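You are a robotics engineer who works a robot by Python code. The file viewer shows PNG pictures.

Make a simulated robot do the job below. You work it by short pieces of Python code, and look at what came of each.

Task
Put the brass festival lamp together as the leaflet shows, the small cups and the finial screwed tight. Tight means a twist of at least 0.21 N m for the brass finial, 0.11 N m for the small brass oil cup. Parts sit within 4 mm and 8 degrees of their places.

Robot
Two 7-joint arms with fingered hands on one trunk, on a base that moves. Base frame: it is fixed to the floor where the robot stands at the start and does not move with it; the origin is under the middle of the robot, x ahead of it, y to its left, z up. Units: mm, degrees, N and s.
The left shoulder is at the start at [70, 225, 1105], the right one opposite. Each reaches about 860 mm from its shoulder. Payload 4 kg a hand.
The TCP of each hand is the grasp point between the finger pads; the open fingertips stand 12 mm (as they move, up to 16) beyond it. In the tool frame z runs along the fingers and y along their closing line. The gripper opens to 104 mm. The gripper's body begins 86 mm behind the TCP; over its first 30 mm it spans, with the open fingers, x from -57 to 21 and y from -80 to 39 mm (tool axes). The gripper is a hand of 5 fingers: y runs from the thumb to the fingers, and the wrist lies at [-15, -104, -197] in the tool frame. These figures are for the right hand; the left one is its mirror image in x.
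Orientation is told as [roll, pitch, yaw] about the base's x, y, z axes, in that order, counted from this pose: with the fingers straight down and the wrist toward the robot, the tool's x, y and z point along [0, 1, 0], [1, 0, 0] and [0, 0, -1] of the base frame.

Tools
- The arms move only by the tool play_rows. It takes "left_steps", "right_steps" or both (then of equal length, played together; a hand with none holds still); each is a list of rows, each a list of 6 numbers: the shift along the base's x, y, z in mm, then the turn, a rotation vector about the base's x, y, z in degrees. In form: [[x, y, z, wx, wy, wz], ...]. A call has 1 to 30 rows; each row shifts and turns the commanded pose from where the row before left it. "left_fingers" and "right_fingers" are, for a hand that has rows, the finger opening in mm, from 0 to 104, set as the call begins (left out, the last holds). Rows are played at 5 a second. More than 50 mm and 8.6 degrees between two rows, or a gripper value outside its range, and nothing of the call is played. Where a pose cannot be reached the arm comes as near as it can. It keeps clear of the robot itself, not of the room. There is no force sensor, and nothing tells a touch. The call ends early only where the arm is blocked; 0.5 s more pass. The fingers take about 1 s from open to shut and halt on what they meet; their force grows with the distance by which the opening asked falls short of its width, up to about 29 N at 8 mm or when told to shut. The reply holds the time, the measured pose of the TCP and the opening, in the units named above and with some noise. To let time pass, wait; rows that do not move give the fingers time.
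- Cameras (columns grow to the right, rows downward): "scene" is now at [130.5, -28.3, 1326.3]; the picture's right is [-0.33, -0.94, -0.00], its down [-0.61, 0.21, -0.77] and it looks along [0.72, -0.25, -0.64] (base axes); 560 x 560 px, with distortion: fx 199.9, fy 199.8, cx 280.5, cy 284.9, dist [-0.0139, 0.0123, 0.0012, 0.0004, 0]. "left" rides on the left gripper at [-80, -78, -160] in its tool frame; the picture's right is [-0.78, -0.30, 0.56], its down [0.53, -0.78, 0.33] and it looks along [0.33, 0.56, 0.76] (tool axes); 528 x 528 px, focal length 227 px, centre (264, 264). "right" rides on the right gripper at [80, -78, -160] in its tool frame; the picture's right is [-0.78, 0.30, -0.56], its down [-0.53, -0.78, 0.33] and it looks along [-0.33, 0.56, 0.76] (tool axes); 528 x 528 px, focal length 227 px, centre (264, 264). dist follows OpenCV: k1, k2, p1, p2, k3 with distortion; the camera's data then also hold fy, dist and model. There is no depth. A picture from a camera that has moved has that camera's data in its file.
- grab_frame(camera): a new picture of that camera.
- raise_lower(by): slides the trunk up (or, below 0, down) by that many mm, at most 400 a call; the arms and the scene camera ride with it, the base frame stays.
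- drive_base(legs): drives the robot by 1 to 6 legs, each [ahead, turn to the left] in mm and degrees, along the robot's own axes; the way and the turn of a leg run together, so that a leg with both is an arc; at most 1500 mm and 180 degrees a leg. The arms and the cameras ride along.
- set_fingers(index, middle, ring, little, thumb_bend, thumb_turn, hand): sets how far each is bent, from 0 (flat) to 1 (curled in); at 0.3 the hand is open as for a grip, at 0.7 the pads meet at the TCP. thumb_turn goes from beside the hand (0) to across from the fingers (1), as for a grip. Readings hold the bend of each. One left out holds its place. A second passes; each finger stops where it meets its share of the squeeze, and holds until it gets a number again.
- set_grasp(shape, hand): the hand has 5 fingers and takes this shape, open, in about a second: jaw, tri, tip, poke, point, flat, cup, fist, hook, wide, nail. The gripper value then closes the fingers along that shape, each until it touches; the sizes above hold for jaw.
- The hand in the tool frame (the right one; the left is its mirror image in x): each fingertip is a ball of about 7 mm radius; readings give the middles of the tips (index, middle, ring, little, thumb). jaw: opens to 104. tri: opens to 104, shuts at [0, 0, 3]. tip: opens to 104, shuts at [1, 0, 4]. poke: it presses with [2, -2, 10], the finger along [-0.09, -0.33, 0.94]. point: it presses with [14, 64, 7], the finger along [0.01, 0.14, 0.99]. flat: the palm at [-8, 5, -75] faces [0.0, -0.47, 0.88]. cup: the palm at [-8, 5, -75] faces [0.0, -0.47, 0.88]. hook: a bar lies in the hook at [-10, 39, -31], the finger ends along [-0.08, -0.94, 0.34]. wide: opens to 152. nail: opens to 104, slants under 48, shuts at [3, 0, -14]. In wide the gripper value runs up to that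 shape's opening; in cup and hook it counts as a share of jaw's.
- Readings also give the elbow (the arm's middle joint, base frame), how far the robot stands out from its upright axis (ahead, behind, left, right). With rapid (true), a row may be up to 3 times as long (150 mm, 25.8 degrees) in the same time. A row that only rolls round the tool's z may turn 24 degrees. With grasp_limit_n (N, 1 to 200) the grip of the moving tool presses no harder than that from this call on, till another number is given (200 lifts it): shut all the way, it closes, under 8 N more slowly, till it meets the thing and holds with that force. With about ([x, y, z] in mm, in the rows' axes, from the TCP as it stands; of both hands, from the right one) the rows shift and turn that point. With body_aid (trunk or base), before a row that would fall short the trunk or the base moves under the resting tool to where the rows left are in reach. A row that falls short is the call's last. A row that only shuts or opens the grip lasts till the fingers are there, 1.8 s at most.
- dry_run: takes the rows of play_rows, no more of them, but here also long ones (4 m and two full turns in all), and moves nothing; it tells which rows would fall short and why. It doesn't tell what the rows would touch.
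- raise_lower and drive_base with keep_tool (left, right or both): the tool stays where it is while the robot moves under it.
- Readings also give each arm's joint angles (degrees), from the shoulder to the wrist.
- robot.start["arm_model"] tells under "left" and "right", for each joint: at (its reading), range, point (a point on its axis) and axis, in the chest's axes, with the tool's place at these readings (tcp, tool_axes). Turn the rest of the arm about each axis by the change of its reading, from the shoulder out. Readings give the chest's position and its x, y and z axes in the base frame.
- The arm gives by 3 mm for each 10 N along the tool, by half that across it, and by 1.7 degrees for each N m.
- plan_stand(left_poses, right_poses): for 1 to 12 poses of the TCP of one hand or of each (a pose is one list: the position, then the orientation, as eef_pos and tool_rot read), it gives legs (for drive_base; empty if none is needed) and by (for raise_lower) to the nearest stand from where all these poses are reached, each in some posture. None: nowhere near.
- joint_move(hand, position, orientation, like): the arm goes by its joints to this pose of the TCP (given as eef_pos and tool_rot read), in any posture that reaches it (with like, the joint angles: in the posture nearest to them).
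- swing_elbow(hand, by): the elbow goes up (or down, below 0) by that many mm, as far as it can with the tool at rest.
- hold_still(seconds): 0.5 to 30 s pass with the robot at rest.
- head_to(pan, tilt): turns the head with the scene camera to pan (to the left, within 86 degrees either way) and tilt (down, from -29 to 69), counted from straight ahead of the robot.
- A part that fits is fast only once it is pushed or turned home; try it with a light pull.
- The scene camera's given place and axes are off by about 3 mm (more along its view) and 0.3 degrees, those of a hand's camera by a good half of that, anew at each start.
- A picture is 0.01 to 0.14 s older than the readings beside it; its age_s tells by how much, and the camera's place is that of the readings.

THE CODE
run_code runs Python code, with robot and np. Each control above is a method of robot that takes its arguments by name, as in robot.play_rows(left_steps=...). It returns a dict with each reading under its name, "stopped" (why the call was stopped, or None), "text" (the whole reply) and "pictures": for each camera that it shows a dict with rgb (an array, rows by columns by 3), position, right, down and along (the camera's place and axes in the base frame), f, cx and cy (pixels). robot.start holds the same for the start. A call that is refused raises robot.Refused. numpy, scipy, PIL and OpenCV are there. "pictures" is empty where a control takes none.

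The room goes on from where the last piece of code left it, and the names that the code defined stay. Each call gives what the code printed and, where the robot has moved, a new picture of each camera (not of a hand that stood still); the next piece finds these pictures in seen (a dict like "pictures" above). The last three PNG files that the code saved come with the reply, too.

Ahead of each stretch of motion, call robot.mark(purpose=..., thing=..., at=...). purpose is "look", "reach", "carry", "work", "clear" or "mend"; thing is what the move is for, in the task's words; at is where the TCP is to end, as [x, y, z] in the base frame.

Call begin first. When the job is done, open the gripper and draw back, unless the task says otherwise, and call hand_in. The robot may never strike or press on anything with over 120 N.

Request:
begin()

```text
The code runs in /workdir/runs/start0.
t: 0.0
left_eef_pos: [610.3, -11.7, 1075.1]
left_tool_rot: [0.0, -0.1, 0.0]
left_width: 103.7
left_shape: jaw
left_bend: [0.3, 0.3, 0.3, 0.3, 0.3, 0.97]
left_fingertips: [[-6.4, 57.5, 2.2], [11.4, 58.9, 3.7], [28.0, 60.0, -0.4], [42.9, 57.0, -18.1], [0.0, -58.3, 1.8]]
left_joint angles: [81.8, 0.7, -44.8, 79.7, 32.6, -111.1, 47.8]
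left_elbow: [400.8, 216.1, 1072.4]
right_eef_pos: [387.0, -406.5, 1017.8]
right_tool_rot: [0.0, 0.0, -0.1]
right_width: 103.6
right_shape: jaw
right_bend: [0.3, 0.3, 0.3, 0.3, 0.3, 0.97]
right_fingertips: [[5.9, 58.0, 2.6], [-11.2, 59.0, 4.2], [-27.9, 58.8, -0.3], [-42.4, 57.4, -19.1], [1.1, -59.1, 2.0]]
right_joint angles: [32.8, 125.0, -28.9, 129.6, 102.3, -44.1, 26.4]
right_elbow: [-10.6, -502.1, 1266.6]
trunk travel left (down, up): [-600.0, 340.0]
robot x, y, heading: [0.1, 0.4, -0.0]
stands out: [687.0, 270.0, 308.0, 577.0]
chest position: [-0.1, -0.2, 1104.7]
chest axes: [[1.0, 0.0, -0.0002], [0.0, 1.0, 0.0002], [0.0002, -0.0002, 1.0]]
head pan, tilt: [-19.3, 40.0]
at 0 s; pictures: scene, right, left
```

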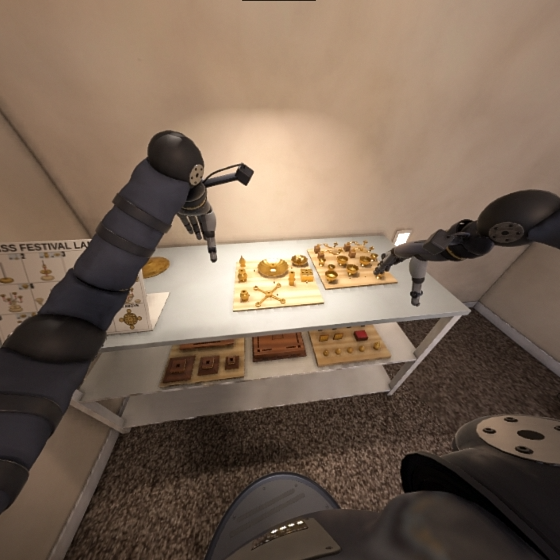

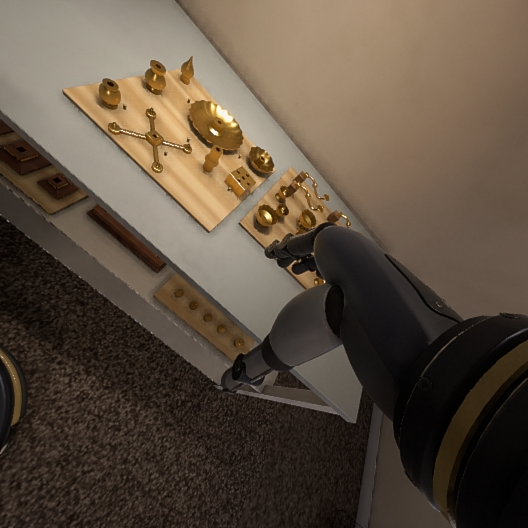

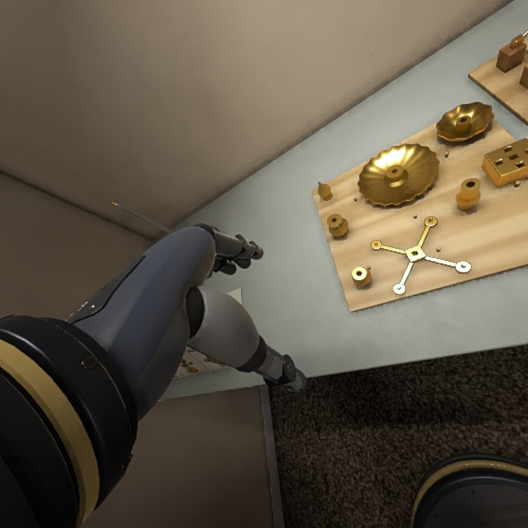

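```python
import numpy as np, cv2, json
from PIL import Image
S=robot.start
print(S.keys())
print(S['text'] if 'text' in S else '')
for k,v in S['pictures'].items():
    print(k,{a:(b if a!='rgb' else b.shape) for a,b in v.items()})
print(json.dumps(S['arm_model'],indent=None))
def crop(p,box,scale,name):
    im=Image.fromarray(p['rgb']).crop(box)
    im=im.resize((int(im.width*scale),int(im.height*scale)),Image.LANCZOS)
    im.save(name); return im
crop(S['pictures']['scene'],(0,200,200,380),5,'a.png')
crop(S['pictures']['scene'],(210,210,430,390),5,'b.png')
crop(S['pictures']['left'],(290,20,528,330),4,'c.png')
```

```text
dict_keys(['stopped', 'text', 't', 'left_eef_pos', 'left_tool_rot', 'left_width', 'left_shape', 'left_bend', 'left_fingertips', 'left_joint angles', 'left_elbow', 'right_eef_pos', 'right_tool_rot', 'right_width', 'right_shape', 'right_bend', 'right_fingertips', 'right_joint angles', 'right_elbow', 'trunk travel left (down, up)', 'robot x, y, heading', 'stands out', 'chest position', 'chest axes', 'head pan, tilt', 'pictures', 'arm_model'])
t: 0.0
left_eef_pos: [610.3, -11.7, 1075.1]
left_tool_rot: [0.0, -0.1, 0.0]
left_width: 103.7
left_shape: jaw
left_bend: [0.3, 0.3, 0.3, 0.3, 0.3, 0.97]
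left_fingertips: [[-6.4, 57.5, 2.2], [11.4, 58.9, 3.7], [28.0, 60.0, -0.4], [42.9, 57.0, -18.1], [0.0, -58.3, 1.8]]
left_joint angles: [81.8, 0.7, -44.8, 79.7, 32.6, -111.1, 47.8]
left_elbow: [400.8, 216.1, 1072.4]
right_eef_pos: [387.0, -406.5, 1017.8]
right_tool_rot: [0.0, 0.0, -0.1]
right_width: 103.6
right_shape: jaw
right_bend: [0.3, 0.3, 0.3, 0.3, 0.3, 0.97]
right_fingertips: [[5.9, 58.0, 2.6], [-11.2, 59.0, 4.2], [-27.9, 58.8, -0.3], [-42.4, 57.4, -19.1], [1.1, -59.1, 2.0]]
right_joint angles: [32.8, 125.0, -28.9, 129.6, 102.3, -44.1, 26.4]
right_elbow: [-10.6, -502.1, 1266.6]
trunk travel left (down, up): [-600.0, 340.0]
robot x, y, heading: [0.1, 0.4, -0.0]
stands out: [687.0, 270.0, 308.0, 577.0]
chest position: [-0.1, -0.2, 1104.7]
chest axes: [[1.0, 0.0, -0.0002], [0.0, 1.0, 0.0002], [0.0002, -0.0002, 1.0]]
head pan, tilt: [-19.3, 40.0]
scene {'position': array([ 130.5,  -28.3, 1326.3]), 'right': array([-3.30e-01, -9.44e-01, -1.00e-04]), 'down': array([-0.6064,  0.2121, -0.7663]), 'along': array([ 0.7234, -0.2528, -0.6425]), 'f': 199.9, 'cx': 280.5, 'cy': 284.9, 'fy': 199.8, 'dist': array([-0.0139,  0.0123,  0.0012,  0.0004,  0.    ]), 'model': 'radial', 'age_s': 0.015, 'rgb': (560, 560, 3)}
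right {'position': array([ 308.9, -328.3, 1177.8]), 'right': array([ 0.2957, -0.7768,  0.5561]), 'down': array([-0.7772, -0.5341, -0.3327]), 'along': array([ 0.5554, -0.3338, -0.7616]), 'f': 226.9, 'cx': 264.0, 'cy': 264.0, 'age_s': 0.038, 'rgb': (528, 528, 3)}
left {'position': array([ 533. ,  -91.3, 1235.9]), 'right': array([-0.2961, -0.7758, -0.5571]), 'down': array([-0.7775,  0.5346, -0.3311]), 'along': array([ 0.5548,  0.3351, -0.7615]), 'f': 226.9, 'cx': 264.0, 'cy': 264.0, 'age_s': 0.038, 'rgb': (528, 528, 3)}
{"left": {"at": [81.78, 0.72, -44.82, 79.74, 32.59, -111.08, 47.83], "range": [[-66.0, 170.0], [-23.0, 147.0], [-147.0, 147.0], [2.0, 144.0], [-164.0, 164.0], [-115.0, 115.0], [-172.0, 172.0]], "point": [[69.8, 155.2, 0.0], [69.8, 225.2, 0.0], [167.8, 226.4, -14.1], [398.6, 215.2, -33.1], [445.9, 149.4, 27.5], [505.9, 3.7, 167.5], [539.0, 3.7, 123.6]], "axis": [[0.0, -1.0, 0.0002], [0.1429, 0.0002, 0.9897], [-0.9897, -0.0125, 0.1429], [-0.0919, -0.7094, -0.6988], [-0.2845, 0.6912, -0.6643], [-0.5914, -0.6719, -0.4458], [-0.6017, -0.0004, 0.7987]], "slides": [false, false, false, false, false, false, false], "tcp": [610.3, -11.2, -29.7], "tool_axes": [[-0.0008, 1.0, -0.0001], [1.0, 0.0008, -0.0002], [-0.0002, -0.0001, -1.0]]}, "right": {"at": [32.79, 124.97, -28.85, 129.64, 102.25, -44.12, 26.43], "range": [[-66.0, 170.0], [-23.0, 147.0], [-147.0, 147.0], [2.0, 144.0], [-164.0, 164.0], [-115.0, 115.0], [-172.0, 172.0]], "point": [[69.8, -154.8, 0.1], [69.8, -224.8, 0.1], [39.1, -305.9, 47.8], [-13.6, -500.7, 162.0], [86.0, -486.1, 151.6], [282.0, -420.8, 109.9], [315.1, -420.8, 65.9]], "axis": [[0.0, -1.0, 0.0002], [-0.8406, -0.0001, -0.5417], [-0.3105, -0.8193, 0.482], [0.0168, 0.5022, 0.8646], [0.93, 0.3097, -0.198], [0.3553, -0.8956, 0.2678], [0.6019, 0.0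, -0.7986]], "slides": [false, false, false, false, false, false, false], "tcp": [386.5, -405.8, -87.4], "tool_axes": [[0.0002, 1.0, 0.0002], [1.0, -0.0002, 0.0001], [0.0001, 0.0002, -1.0]]}}
at 0 s; pictures: a.png, b.png, c.png
```

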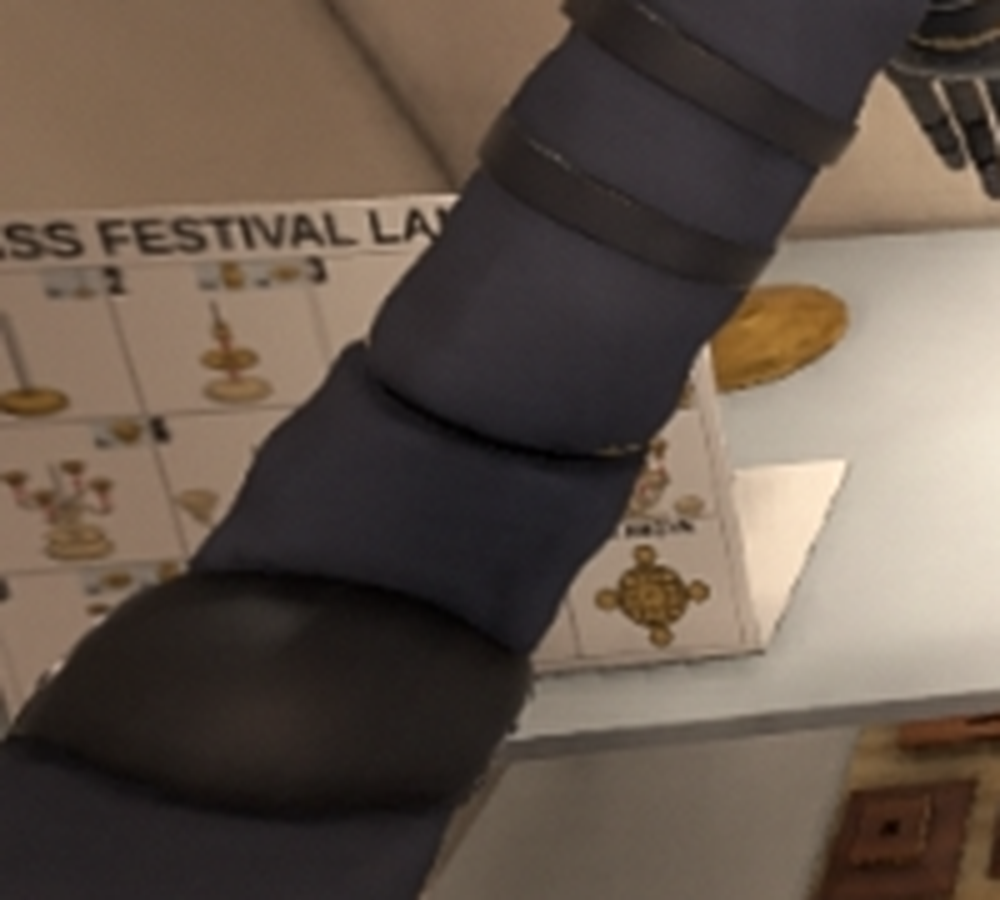

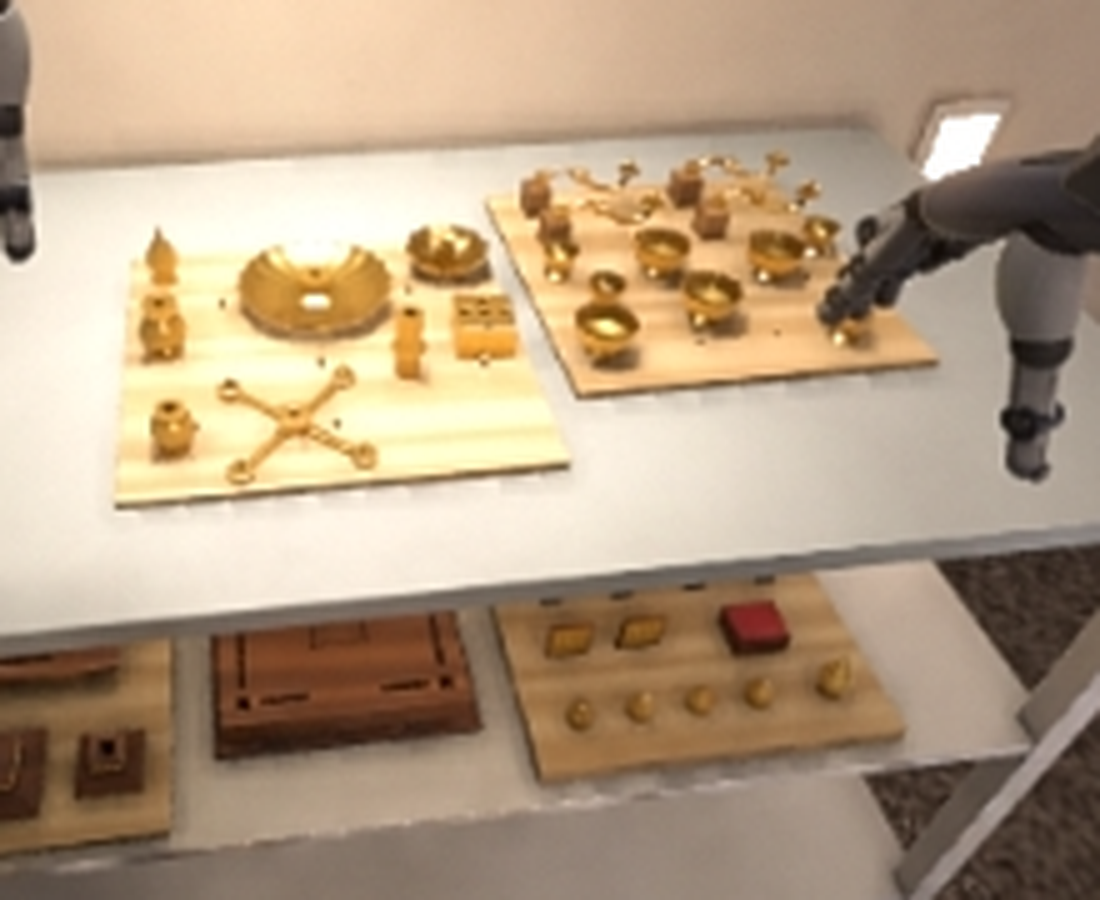

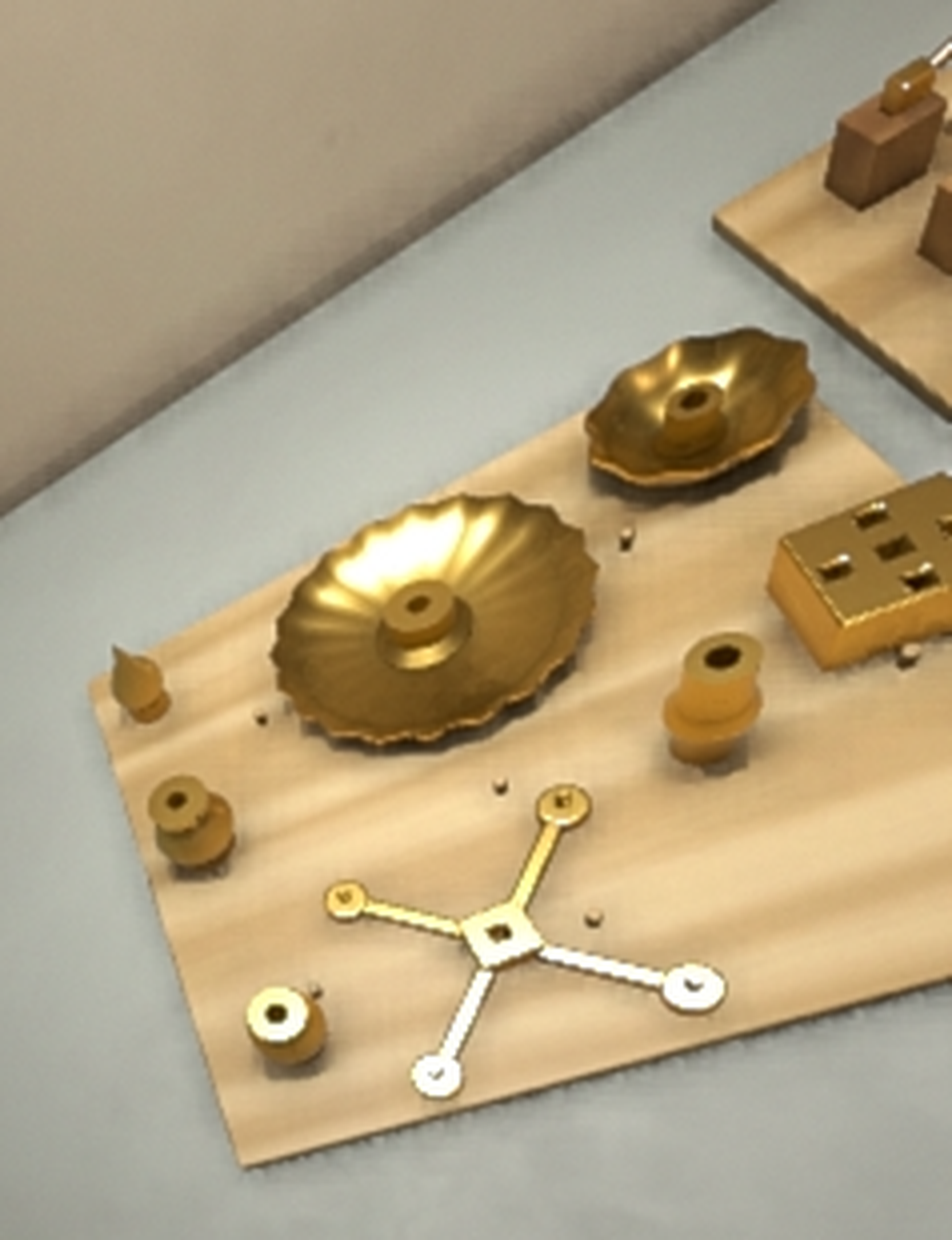

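```python
from scipy.spatial.transform import Rotation as Rot
np.set_printoptions(precision=1,suppress=True,linewidth=160)
def ray(p,u,v):
    fy=p.get('fy',p['f'])
    if 'dist' in p:
        K=np.array([[p['f'],0,p['cx']],[0,fy,p['cy']],[0,0,1]])
        x,y=cv2.undistortPoints(np.array([[[u,v]]],float),K,np.array(p['dist'],float))[0,0]
    else:
        x,y=(u-p['cx'])/p['f'],(v-p['cy'])/fy
    d=np.array(p['right'])*x+np.array(p['down'])*y+np.array(p['along'])
    return np.array(p['position'],float),d/np.linalg.norm(d)
def proj(p,P):
    P=np.atleast_2d(np.array(P,float))-p['position']
    x=P@p['right'];y=P@p['down'];z=P@p['along']
    x=x/z;y=y/z
    if 'dist' in p:
        k1,k2,p1,p2,k3=p['dist'];r2=x*x+y*y
        f=1+k1*r2+k2*r2*r2+k3*r2**3
        x,y=x*f+2*p1*x*y+p2*(r2+2*x*x),y*f+p1*(r2+2*y*y)+2*p2*x*y
    return np.squeeze(np.stack([x*p['f']+p['cx'],y*p.get('fy',p['f'])+p['cy']],-1))
def onz(p,u,v,z):
    o,d=ray(p,u,v); return o+d*(z-o[2])/d[2]
def tri(obs):
    A=np.zeros((3,3));b=np.zeros(3)
    for p,u,v in obs:
        o,d=ray(p,u,v);M=np.eye(3)-np.outer(d,d);A+=M;b+=M@o
    X=np.linalg.solve(A,b)
    return X,[np.round(proj(p,X)-[u,v],1).tolist() for p,u,v in obs]
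P0=S['pictures']
sc,L,R=P0['scene'],P0['left'],P0['right']
print('board1 near left',tri([(sc,210+116/5,210+500/5),(L,290+243/4,20+1165/4),(R,63,90)]))
print('board1 near right',tri([(sc,210+570/5,210+462/5),(R,209,231)]))
print('board2 far left',tri([(sc,210+487/5,210+200/5),(L,290+714/4,20+218/4)]))
print('cross',tri([(sc,210+296/5,210+417/5),(L,290+499/4,20+932/4),(R,155,138)]))
crop(R,(40,30,360,320),3.5,'a.png')
crop(L,(90,180,320,420),4,'b.png')
```

```text
board1 near left (array([653.9, -29.7, 790.8]), [[-0.0, 0.5], [0.7, -1.4], [-1.5, -1.4]])
board1 near right (array([ 580.4, -359.1,  792.4]), [[0.0, 0.1], [0.0, -0.1]])
board2 far left (array([ 966.1, -469. ,  782.5]), [[-0.6, 0.5], [1.8, -2.5]])
cross (array([ 689.7, -175.5,  797.5]), [[-0.4, 0.4], [1.3, -1.5], [-0.7, -0.5]])
at 0 s; pictures: a.png, b.png
```

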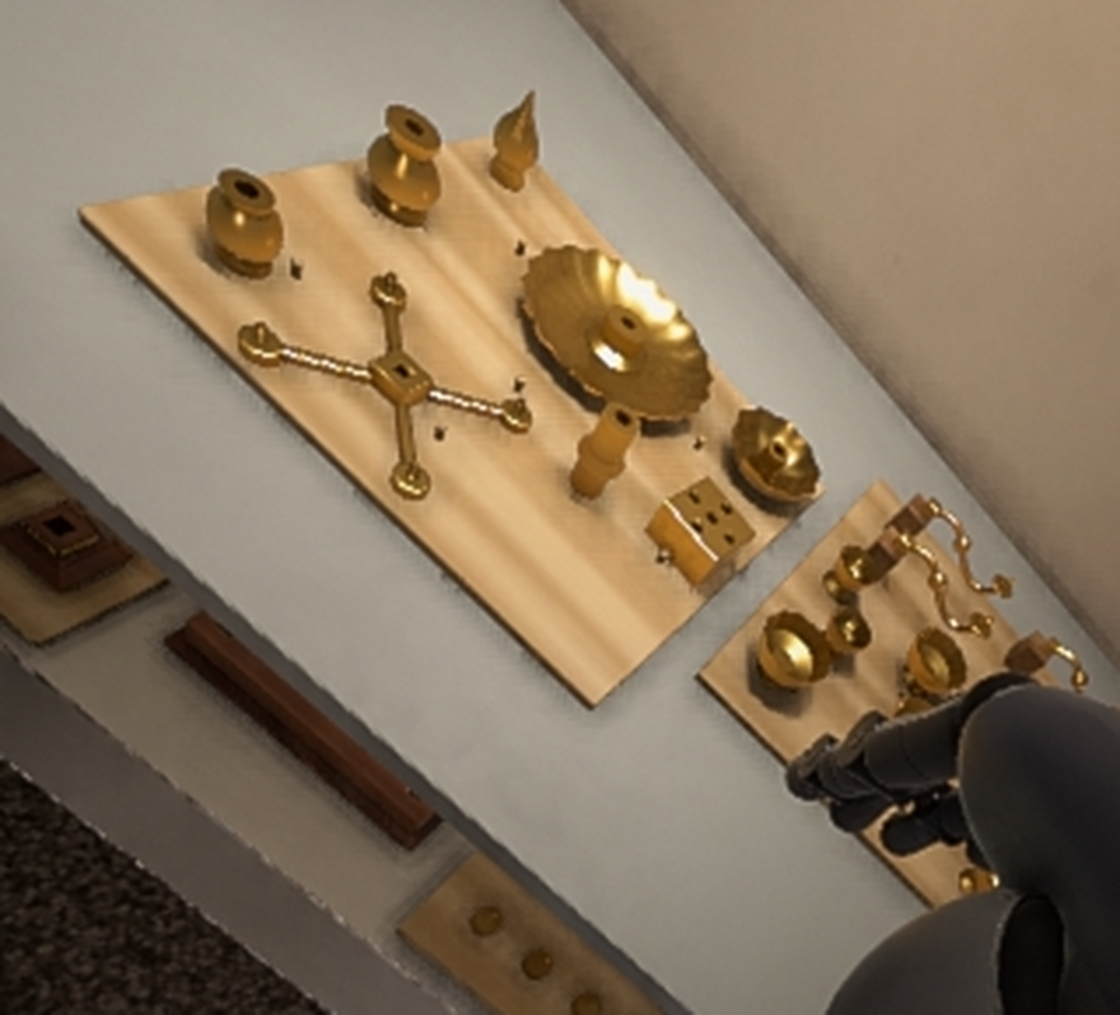

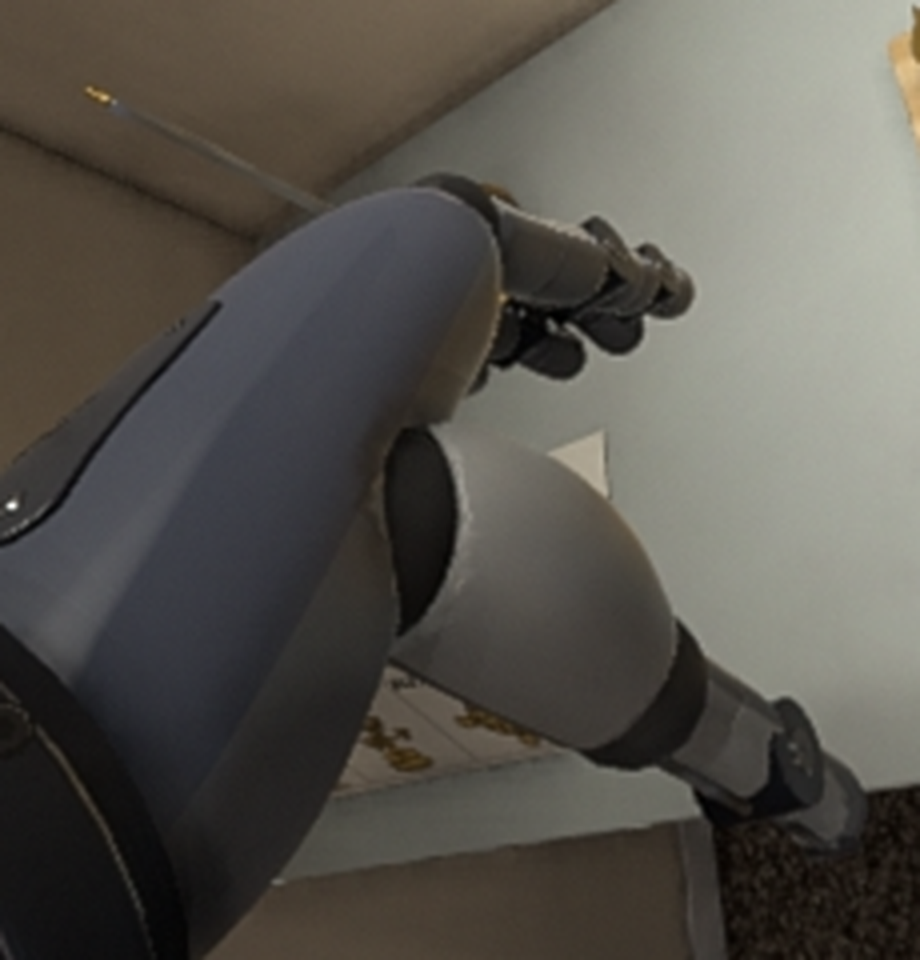

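```python
zt=785
for n,(u,v) in dict(leafBR=(152.5,330),leafback=(169,292.5),foot=(152,268),tFL=(103,349),tFR=(470,310),tBR=(383,234),tB=(160,248),tF2=(260,331)).items():
    print(n,onz(sc,u,v,zt))
print('leaf back',tri([(sc,169,292.5),(L,90+604/4,180+430/4)]))
o,d=ray(L,90+88/4,180+92/4)
for t in (300,350,400,450,500,550): print(o+d*t)
for n,(u,v) in dict(b2NL=(210+578/5,210+394/5),b2NR=(210+938/5,210+358/5),b1FL=(210+132/5,210+260/5)).items():
    print(n,onz(sc,u,v,791))
```

```text
leafBR [660.4 238.5 785. ]
leafback [844.2 200.5 785. ]
foot [1057.8  289.5  785. ]
tFL [632.1 371.5 785. ]
tFR [ 375.9 -851.2  785. ]
tBR [ 990.2 -989.6  785. ]
tB [1252.4  274.4  785. ]
tF2 [538.4 -99.  785. ]
leaf back (array([843.1, 198.4, 783.8]), [[0.6, 0.3], [-0.9, -0.0]])
[ 767.1   81.7 1163.1]
[ 806.1  110.5 1151. ]
[ 845.1  139.3 1138.8]
[ 884.1  168.2 1126.7]
[ 923.1  197.  1114.6]
[ 962.1  225.8 1102.4]
b2NL [ 649.3 -404.2  791. ]
b2NR [ 589.5 -717.8  791. ]
b1FL [966.5 -94.5 791. ]
at 0 s; pictures: none, as the robot has not moved
```

```python
robot.mark(purpose="look",thing="leaflet",at=[610,-12,1075])
r=robot.head_to(pan=20,tilt=32)
print(r['text'])
```

```text
t: 1.5
left_eef_pos: [610.3, -11.7, 1075.1]
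left_tool_rot: [0.0, -0.1, 0.0]
left_width: 103.7
left_shape: jaw
left_bend: [0.3, 0.3, 0.3, 0.3, 0.3, 0.97]
left_fingertips: [[-6.4, 57.5, 2.2], [11.4, 58.9, 3.7], [28.0, 60.0, -0.4], [42.9, 57.0, -18.1], [0.0, -58.3, 1.8]]
left_joint angles: [81.8, 0.7, -44.8, 79.7, 32.6, -111.1, 47.8]
left_elbow: [400.8, 216.1, 1072.4]
right_eef_pos: [387.0, -406.5, 1017.8]
right_tool_rot: [0.0, 0.0, -0.1]
right_width: 103.6
right_shape: jaw
right_bend: [0.3, 0.3, 0.3, 0.3, 0.3, 0.97]
right_fingertips: [[5.9, 58.0, 2.6], [-11.2, 59.0, 4.2], [-27.9, 58.8, -0.3], [-42.4, 57.4, -19.1], [1.1, -59.1, 2.0]]
right_joint angles: [32.8, 125.0, -28.9, 129.6, 102.3, -44.1, 26.4]
right_elbow: [-10.6, -502.1, 1266.6]
trunk travel left (down, up): [-600.0, 340.0]
robot x, y, heading: [0.1, 0.4, -0.0]
stands out: [687.0, 270.0, 308.0, 577.0]
chest position: [-0.1, -0.2, 1104.7]
chest axes: [[1.0, 0.0, -0.0001], [0.0, 1.0, 0.0002], [0.0001, -0.0002, 1.0]]
head pan, tilt: [20.1, 32.1]
at 1 s; pictures: scene
```

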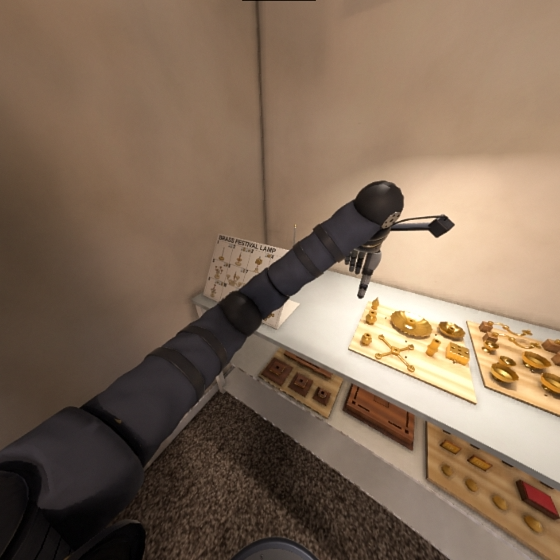

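```python
s2=seen['scene']
crop(s2,(185,215,325,340),7,'a.png')
print('BL',onz(s2,203,294,785),'BR',onz(s2,278,328,785))
print('rodtop',tri([(s2,295.5,224),(L,90+88/4,180+92/4)]))
# arm model
AM=S['arm_model']
def Rtool(rpy):
    R0=np.array([[0,1,0],[1,0,0],[0,0,-1]],float).T
    return Rot.from_euler('xyz',rpy,degrees=True).as_matrix()@R0
def rpy_of(Rm):
    R0=np.array([[0,1,0],[1,0,0],[0,0,-1]],float).T
    return Rot.from_matrix(Rm@R0.T).as_euler('xyz',degrees=True)
def fk(hand,q,full=False):
    m=AM[hand];Rm=np.eye(3);t=np.zeros(3);pts=[]
    for i in range(7):
        a=np.array(m['axis'][i]);a=a/np.linalg.norm(a);p=np.array(m['point'][i])
        pts.append(Rm@p+t)
        Ri=Rot.from_rotvec(a*np.radians(q[i]-m['at'][i])).as_matrix()
        t=Rm@(p-Ri@p)+t;Rm=Rm@Ri
    T=Rm@np.array(m['tcp'])+t;Ro=Rm@np.array(m['tool_axes']).T
    return (T,Ro,pts) if full else (T,Ro)
print(fk('left',[0,0,0,0,0,0,0],True))
print(fk('right',[0,0,0,0,0,0,0],True))
```

```text
BL [755.5 659.3 785. ] BR [664.1 234.5 785. ]
rodtop (array([1048.9,  289.6, 1078.9]), [[-0.0, 0.7], [-1.5, -0.9]])
(array([  34.7,  210.1, -860.3]), array([[ 0. ,  0.8, -0.6],
       [ 1. , -0. , -0. ],
       [-0. , -0.6, -0.8]]), [array([ 69.8, 155.2,   0. ]), array([ 69.8, 225.2,  -0. ]), array([ 69.9, 225.1, -99. ]), array([  89.9,  225.1, -330. ]), array([  69.9,  225.1, -429.2]), array([  69.9,  225. , -640. ]), array([  69.9,  225. , -695. ])])
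(array([  34.7, -209.9, -860.3]), array([[ 0. ,  0.8, -0.6],
       [ 1. , -0. ,  0. ],
       [-0. , -0.6, -0.8]]), [array([  69.8, -154.8,    0.1]), array([  69.8, -224.8,    0.1]), array([  69.8, -224.8,  -98.9]), array([  89.9, -224.9, -329.9]), array([  69.9, -224.9, -429.1]), array([  70. , -224.9, -639.8]), array([  69.9, -224.9, -694.9])])
at 1 s; pictures: a.png
```

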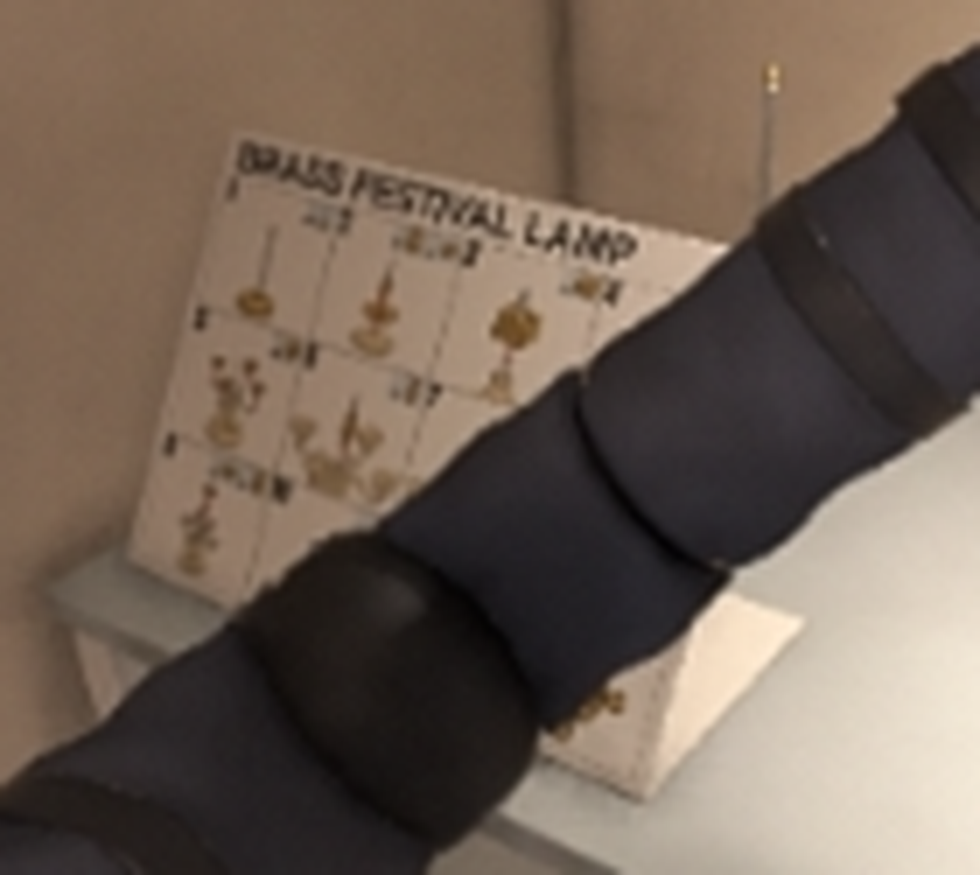

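```python
from scipy.optimize import least_squares, minimize
BL=np.array([755.5,659.3,785]);BR=np.array([662,236,785.])
ex=(BR-BL)/np.linalg.norm(BR-BL)
o,d=ray(s2,218,233.6); t=((BL-o)@ex)/(d@ex); TL=o+d*t; print('TL',TL,np.linalg.norm(TL-BL))
ey=(TL-BL)/np.linalg.norm(TL-BL); nrm=np.cross(ex,ey); print(ex*100,ey*100,nrm*100)
TR=TL+BR-BL
CAM={'left':dict(p=np.array([-80,-78,-160.]),r=np.array([-0.78,-0.30,0.56]),d=np.array([0.53,-0.78,0.33]),a=np.array([0.33,0.56,0.76]))}
for h in('left','right'):
    Rm=Rtool(S[h+'_tool_rot']);p=P0[h]
    CAM[h]=dict(p=Rm.T@(p['position']-S[h+'_eef_pos']),r=Rm.T@p['right'],d=Rm.T@p['down'],a=Rm.T@p['along'])
print(CAM)
def camat(h,pos,Rm):
    c=CAM[h];return dict(position=np.array(pos)+Rm@c['p'],right=Rm@c['r'],down=Rm@c['d'],along=Rm@c['a'],f=226.9,cx=264,cy=264)
def ik(hand,pos,Rm,q0,chest=None,w=0.02):
    # pos,Rm in base frame; chest=(position, axes rows)
    cp,ca=chest if chest is not None else CHEST
    pc=ca@(np.array(pos)-cp);Rc=ca@Rm
    rg=np.array(AM[hand]['range']);q0=np.clip(q0,rg[:,0]+1.01,rg[:,1]-1.01)
    def f(q):
        T,Ro=fk(hand,q)
        return np.r_[T-pc,np.degrees(Rot.from_matrix(Ro@Rc.T).as_rotvec())*3,w*(q-q0)]
    s=least_squares(f,q0,bounds=(rg[:,0]+1,rg[:,1]-1))
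    return s.x,np.linalg.norm(s.fun[:3]),np.linalg.norm(s.fun[3:6])/3
CHEST=(np.array(S['chest position']),np.array(S['chest axes']))
poly=np.array([(0,315),(90,300),(150,255),(190,224),(215,224),(266,245),(266,258),(215,275),(215,285),(258,330),(308,375),(306,392),(280,388),(230,370),(178,370),(165,400),(130,440),(100,500),(70,528),(0,528)],np.float32)
G=np.array([BL+a*(BR-BL)+b*(TL-BL) for a in np.linspace(0,1,7) for b in np.linspace(0,0.92,5)])
handpts=np.array([[0,66,12],[0,-66,12],[50,66,0],[-24,66,0],[58,0,-129],[-24,0,-129],[-80,-78,-160],[15,-104,-197]])
def cost(x,verbose=False):
    Rm=Rtool(x[3:]);c=camat('left',x[:3],Rm)
    uv=proj(c,G);pen=0
    z=(G-c['position'])@c['along']
    if z.min()<20:return 1e5-z.min()
    for u,v in uv:
        pen+=max(0,cv2.pointPolygonTest(poly,(float(u),float(v)),True)+4)+max(0,6-u,u-522)+max(0,6-v,v-522)
    J1=proj(c,G+ex)-uv;J2=proj(c,G+ey)-uv
    sv=np.array([np.linalg.svd(np.stack([a,b]))[1][1] for a,b in zip(J1,J2)])
    H=x[:3]+handpts@Rm.T
    cl=((H-BL)@nrm).min(); zc=H[:,2].min()-785
    pen+=max(0,55-cl)*3+max(0,55-zc)*3
    if verbose:print('res',sv.min(),sv.mean(),'clear',cl,zc,'pen',pen)
    return pen*0.5-100*(sv.min()+sv.mean())/2
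rng=np.random.default_rng(0);res=[]
for k in range(8):
    x0=np.r_[600,450,900,rng.uniform(-40,40),rng.uniform(-60,0),rng.uniform(-30,60)]+np.r_[rng.normal(0,50,3),0,0,0]
    s=minimize(cost,x0,method='Powell',options=dict(maxfev=900))
    q,e1,e2=ik('left',s.x[:3],Rtool(s.x[3:]),np.array(S['left_joint angles']))
    print(s.x,round(s.fun,1),q,round(e1,1),round(e2,1));cost(s.x,True)
```

```text
TL [ 904.1  626.5 1043.4] 299.8170307405019
[-21.6 -97.6   0. ] [ 49.5 -10.9  86.2] [-84.1  18.6  50.7]
{'left': {'p': array([ -79.6,  -77. , -160.9]), 'r': array([-0.8, -0.3,  0.6]), 'd': array([ 0.5, -0.8,  0.3]), 'a': array([0.3, 0.6, 0.8])}, 'right': {'p': array([  78.1,  -78.2, -160. ]), 'r': array([-0.8,  0.3, -0.6]), 'd': array([-0.5, -0.8,  0.3]), 'a': array([-0.3,  0.6,  0.8])}}
[677.3 509.5 913.2 -11.1 -28.9 -20.6] 4.7 [ 53.   39.   14.   43.8  71.3 -76.3 -56. ] 0.0 0.0
res 0.6668674848851709 0.7519302980366851 clear 55.633899991912294 85.94858105518051 pen 151.1953601670876
[ 231.4  328.9 1219.4   28.1  -19.3   18.9] -28.5 [ 169.    74.3  -88.1  143.   101.8 -114.    56.7] 48.5 21.4
res 0.20808895972492952 0.36131913188589604 clear 547.5359451749054 402.6166557079905 pen 8.475635297600093e-06
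[498.8 247.9 916.6  28.7 -58.   35.7] -20.5 [  27.1   18.3  -52.7  111.6  -74.9 -114.    47.6] 0.0 0.0
res 0.09251518955621683 0.31742248916493954 clear 179.44481259457757 70.03078546703807 pen 0
[612.7 667.3 932.8 -49.7 -20.4  12.7] -58.4 [ 68.9  55.1  11.2   7.2  80.4 -74.5 -45. ] 17.0 7.3
res 0.5834980981668162 0.5840309271100061 clear 143.33217462180062 117.56202457235827 pen 8.500479135697958e-06
[-947.3 -876.  2191.7    9.3  -37.    59.7] -10.9 [169.  -22.  -32.5  59.7 116.   16.   52.5] 1110.4 144.8
res 0.0974180482025284 0.12046414049899276 clear 1845.8928967654608 1357.5601398283852 pen 0
[339.2 725.5 989.3  15.1 -30.2 -17.8] -35.0 [  32.3   49.3   77.8   76.1   51.3 -113.2  -72.9] 0.0 0.0
res 0.2983490503514404 0.40147883401274165 clear 423.86872900422526 161.15130780053926 pen 0
[691.7 342.1 979.2  10.3 -28.8  47.9] -28.5 [  70.2   30.4  -58.2   80.8   -0.8 -105.    67.5] 0.0 0.0
res 0.08253355231404616 0.48815607166147834 clear 64.31501757201018 152.0406444233414 pen 0
[379.5 523.3 991.    7.6 -29.8   5.3] -36.4 [  21.    21.9   63.7  132.2   44.2 -107.3  -29.2] 0.0 0.0
res 0.27611208731563913 0.4512545331895148 clear 355.6297734354709 162.82014649067753 pen 0
at 1 s; pictures: none, as the robot has not moved
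```

```python
def plan_view(a0,a1,b0,b1,x0):
    G=np.array([BL+a*(BR-BL)+b*(TL-BL) for a in np.linspace(a0,a1,4) for b in np.linspace(b0,b1,4)])
    def parts(x):
        Rm=Rtool(x[3:]);c=camat('left',x[:3],Rm);uv=proj(c,G)
        con=[-cv2.pointPolygonTest(poly,(float(u),float(v)),True)-4 for u,v in uv]+list((uv-5).ravel())+list((523-uv).ravel())
        J1=proj(c,G+ex)-uv;J2=proj(c,G+ey)-uv
        sv=np.array([np.linalg.svd(np.stack([a,b]))[1][1] for a,b in zip(J1,J2)])
        H=x[:3]+handpts@Rm.T
        con+=list((H-BL)@nrm-45)+list(H[:,2]-785-50)
        return sv,np.array(con)
    s=minimize(lambda x:-100*(parts(x)[0].mean()+parts(x)[0].min())/2,x0,method='SLSQP',constraints=dict(type='ineq',fun=lambda x:parts(x)[1]),options=dict(maxiter=80,eps=0.05))
    sv,con=parts(s.x)
    q,e1,e2=ik('left',s.x[:3],Rtool(s.x[3:]),np.array(S['left_joint angles']))
    print(s.x,'res',sv.min().round(2),sv.mean().round(2),'con',con.min().round(1),q,round(e1,1),round(e2,1))
    return s.x
for x0 in ([640,430,900,-20,-15,10],[640,480,950,-20,-30,20],[640,380,880,0,-10,-20]):
    plan_view(0.5,1,0.02,0.9,np.array(x0,float))
    plan_view(0,0.5,0.02,0.9,np.array(x0,float)+[45,200,0,0,0,0])
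```

```text
[663.5 447.7 878.8 -30.  -25.6  17.4] res 0.75 0.95 con -0.0 [ 26.3  28.5  19.4  83.   51.6 -57.1  -4. ] 0.0 0.0
[717.9 678.3 887.2 -33.7 -25.   15. ] res 0.79 0.92 con 0.0 [ 69.8  45.9   9.    7.2  75.9 -48.3 -54.5] 32.0 11.5
[685.2 476.2 907.3 -36.4 -25.1  14.1] res 0.8 0.9 con -0.0 [ 38.1  30.6  22.5  66.4  61.3 -63.9 -16.3] 0.0 0.0
[730.5 682.9 906.1 -35.7 -25.3  14.7] res 0.79 0.91 con 0.0 [ 71.7  45.6   9.6   7.2  74.5 -47.7 -52.8] 38.5 13.7
[678.8 468.8 898.8 -34.9 -25.2  14.9] res 0.79 0.91 con 0.0 [ 34.7  29.5  22.6  71.2  59.1 -62.6 -13.8] 0.0 0.0
[733.5 689.3 909.5 -36.7 -25.1  13.9] res 0.8 0.9 con -0.0 [ 72.   45.7  11.4   7.2  72.8 -47.7 -52.5] 43.5 15.4
at 1 s; pictures: none, as the robot has not moved
```

```python
ST=dict(S); ST.update({k:v for k,v in r.items() if k!='pictures'})
CMD={h:[np.array(S[h+'_eef_pos'],float),Rtool(S[h+'_tool_rot'])] for h in('left','right')}
def upd(r):
    global CHEST
    ST.update({k:v for k,v in r.items() if k!='pictures'})
    if 'chest position' in r: CHEST=(np.array(r['chest position']),np.array(r['chest axes']))
    return r
def meas(h): return np.array(ST[h+'_eef_pos'],float),Rtool(ST[h+'_tool_rot'])
def sync(h): CMD[h]=list(meas(h))
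def brief(h):
    print(h,'t',ST['t'],'pos',ST[h+'_eef_pos'],'rot',ST[h+'_tool_rot'],'w',ST[h+'_width'],'q',ST[h+'_joint angles'],'err',(meas(h)[0]-CMD[h][0]).round(1),np.degrees(Rot.from_matrix(meas(h)[1]@CMD[h][1].T).as_rotvec()).round(1),'stopped',ST.get('stopped'))
def mkpath(p0,R0,wps,v=40,w=7.5,ease=True,nmin=1):
    # wps: list of (pos,R[,v]); returns list of poses, one per row
    P=[np.array(p0,float)];Q=[Rot.from_matrix(R0)];T=[0]
    for wp in wps:
        p=np.array(wp[0],float);q=Rot.from_matrix(wp[1]) if wp[1] is not None else Q[-1]
        vv=wp[2] if len(wp)>2 else v
        dt=max(np.linalg.norm(p-P[-1])/vv,np.degrees((q*Q[-1].inv()).magnitude())/w,1e-6)
        P.append(p);Q.append(q);T.append(T[-1]+dt)
    T=np.array(T);tot=T[-1]
    if ease and tot>3:
        n=int(np.ceil(tot+1));inc=np.ones(n);inc[0]=inc[-1]=0.5
    else:
        n=max(nmin,int(np.ceil(tot-1e-6)));inc=np.ones(n)
    ts=np.cumsum(inc)/inc.sum()*tot;out=[]
    for t in ts:
        i=min(np.searchsorted(T,t-1e-9),len(T)-1);i=max(i,1);a=np.clip((t-T[i-1])/(T[i]-T[i-1]),0,1)
        out.append((P[i-1]+a*(P[i]-P[i-1]),(Rot.from_rotvec(a*(Q[i]*Q[i-1].inv()).as_rotvec())*Q[i-1]).as_matrix()))
    return out
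def torows(p0,R0,poses):
    rows=[]
    for p,Rm in poses:
        rows.append([float(x) for x in np.r_[p-p0,np.degrees(Rot.from_matrix(Rm@R0.T).as_rotvec())]]);p0,R0=p,Rm
    return rows
def play(h,poses,fingers=None,**kw):
    r=None
    for i in range(0,len(poses),30):
        ch=poses[i:i+30];a={h+'_steps':torows(*CMD[h],ch)}
        if fingers is not None and i==0:a[h+'_fingers']=fingers
        r=upd(robot.play_rows(**a,**kw))
        CMD[h]=[ch[-1][0].copy(),ch[-1][1].copy()]
        if r['stopped']:
            print('STOPPED',r['stopped']);print(r['text']);sync(h);break
    return r
def go(h,wps,fingers=None,v=40,w=7.5,ease=True,nmin=1,**kw):
    r=play(h,mkpath(*CMD[h],wps,v,w,ease,nmin),fingers,**kw);brief(h);return r
def dry(h,wps,v=40,w=7.5):
    ps=mkpath(*CMD[h],wps,v,w)
    if len(ps)>30: ps=[ps[i] for i in np.linspace(0,len(ps)-1,30).round().astype(int)]
    r=robot.dry_run(**{h+'_steps':torows(*CMD[h],ps)});print(r['text']);return r
def grab(c,n=1):
    ps=[robot.grab_frame(camera=c)['pictures'][c] for i in range(n)]
    p=dict(ps[-1]);p['rgb']=np.mean([q['rgb'] for q in ps],0).round().astype(np.uint8)
    for k in('position','right','down','along'):p[k]=np.mean([q[k] for q in ps],0)
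    return p
tgt=(np.array([665,450,882.]),Rtool([-30,-25.6,17.4]))
dry('left',[tgt])
```

```text
every row is in reach
left fingertips at the last pose, as now bent (base frame): [[717.0, 459.0, 907.0], [717.0, 474.0, 899.0], [715.0, 491.0, 895.0], [702.0, 511.0, 902.0], [615.0, 434.0, 855.0]]
at 1 s; pictures: scene
```

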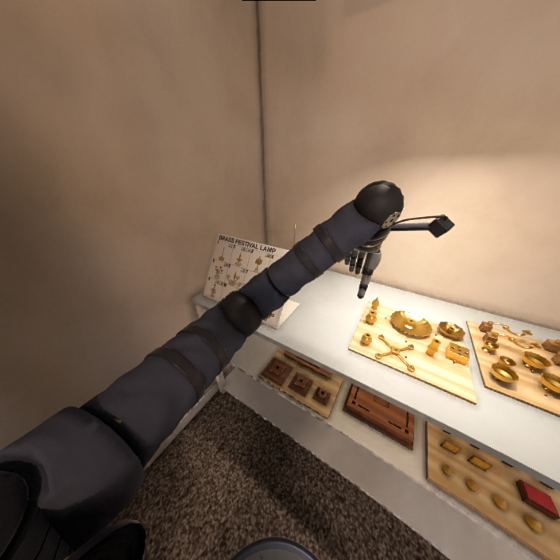

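```python
robot.mark(purpose="look",thing="leaflet",at=tgt[0].tolist())
r=go('left',[tgt])
lf1=grab('left',6)
def rectify(p,a0,a1,b0,b1,sc_,name=None):
    W=np.linalg.norm(BR-BL);H=300
    xs=np.arange(a0*W,a1*W,1/sc_);ys=np.arange(b1*H,b0*H,-1/sc_)
    X,Y=np.meshgrid(xs,ys);Pp=BL+X[...,None]*ex+Y[...,None]*ey
    uv=proj(p,Pp.reshape(-1,3)).reshape(X.shape+(2,)).astype(np.float32)
    im=cv2.remap(p['rgb'],uv[...,0]-0.5,uv[...,1]-0.5,cv2.INTER_LANCZOS4)
    if name:Image.fromarray(im).save(name)
    return im
rectify(lf1,-0.03,1.03,-0.03,1.03,3,'a.png');
```

```text
left t 4.8 pos [665.7, 448.7, 882.7] rot [-30.0, -25.5, 17.6] w 103.8 q [29.8, 62.7, -26.1, 82.3, 72.8, -24.7, 21.5] err [ 0.7 -1.3  0.7] [-0.   0.1  0.2] stopped None
at 5 s; pictures: scene, left, a.png
```

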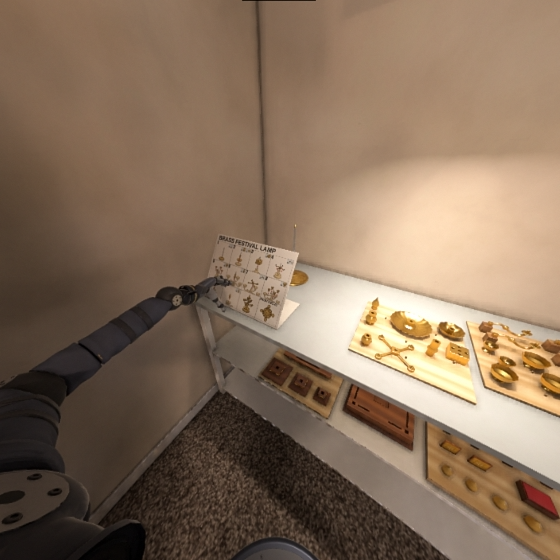

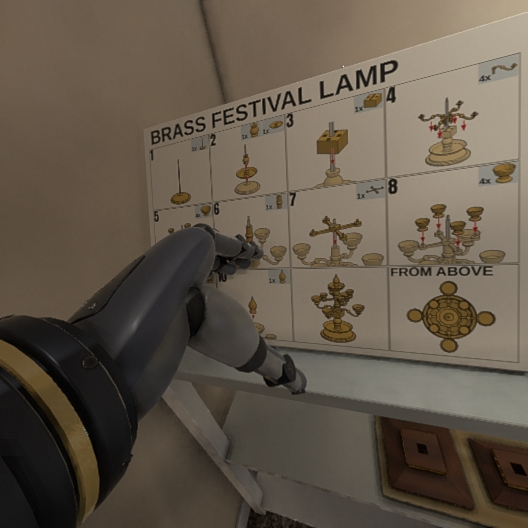

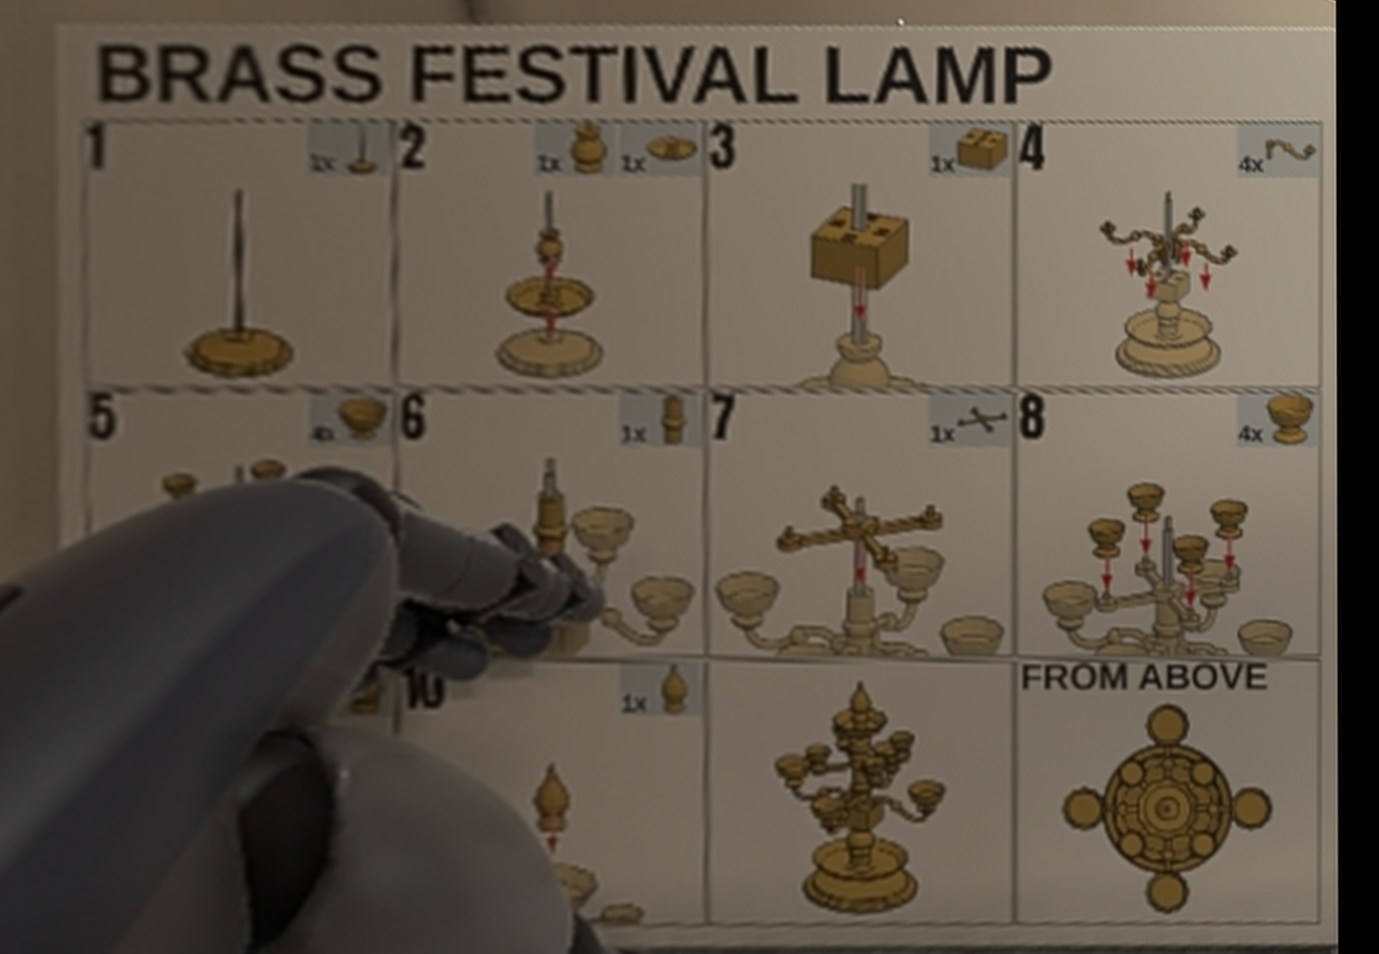

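```python
def enh(im,name):
    f=im.astype(np.float32);f=np.clip(f*1.7,0,255)
    b=cv2.GaussianBlur(f,(0,0),5);f=np.clip(f+0.8*(f-b),0,255)
    Image.fromarray(f.astype(np.uint8)).save(name)
enh(rectify(lf1,0.5,1.0,0.3,0.93,6),'a.png')
enh(rectify(lf1,0.5,1.0,0.0,0.35,7),'b.png')
enh(rectify(lf1,0.0,0.52,0.3,0.93,6),'c.png')
```

```text
at 5 s; pictures: a.png, b.png, c.png
```

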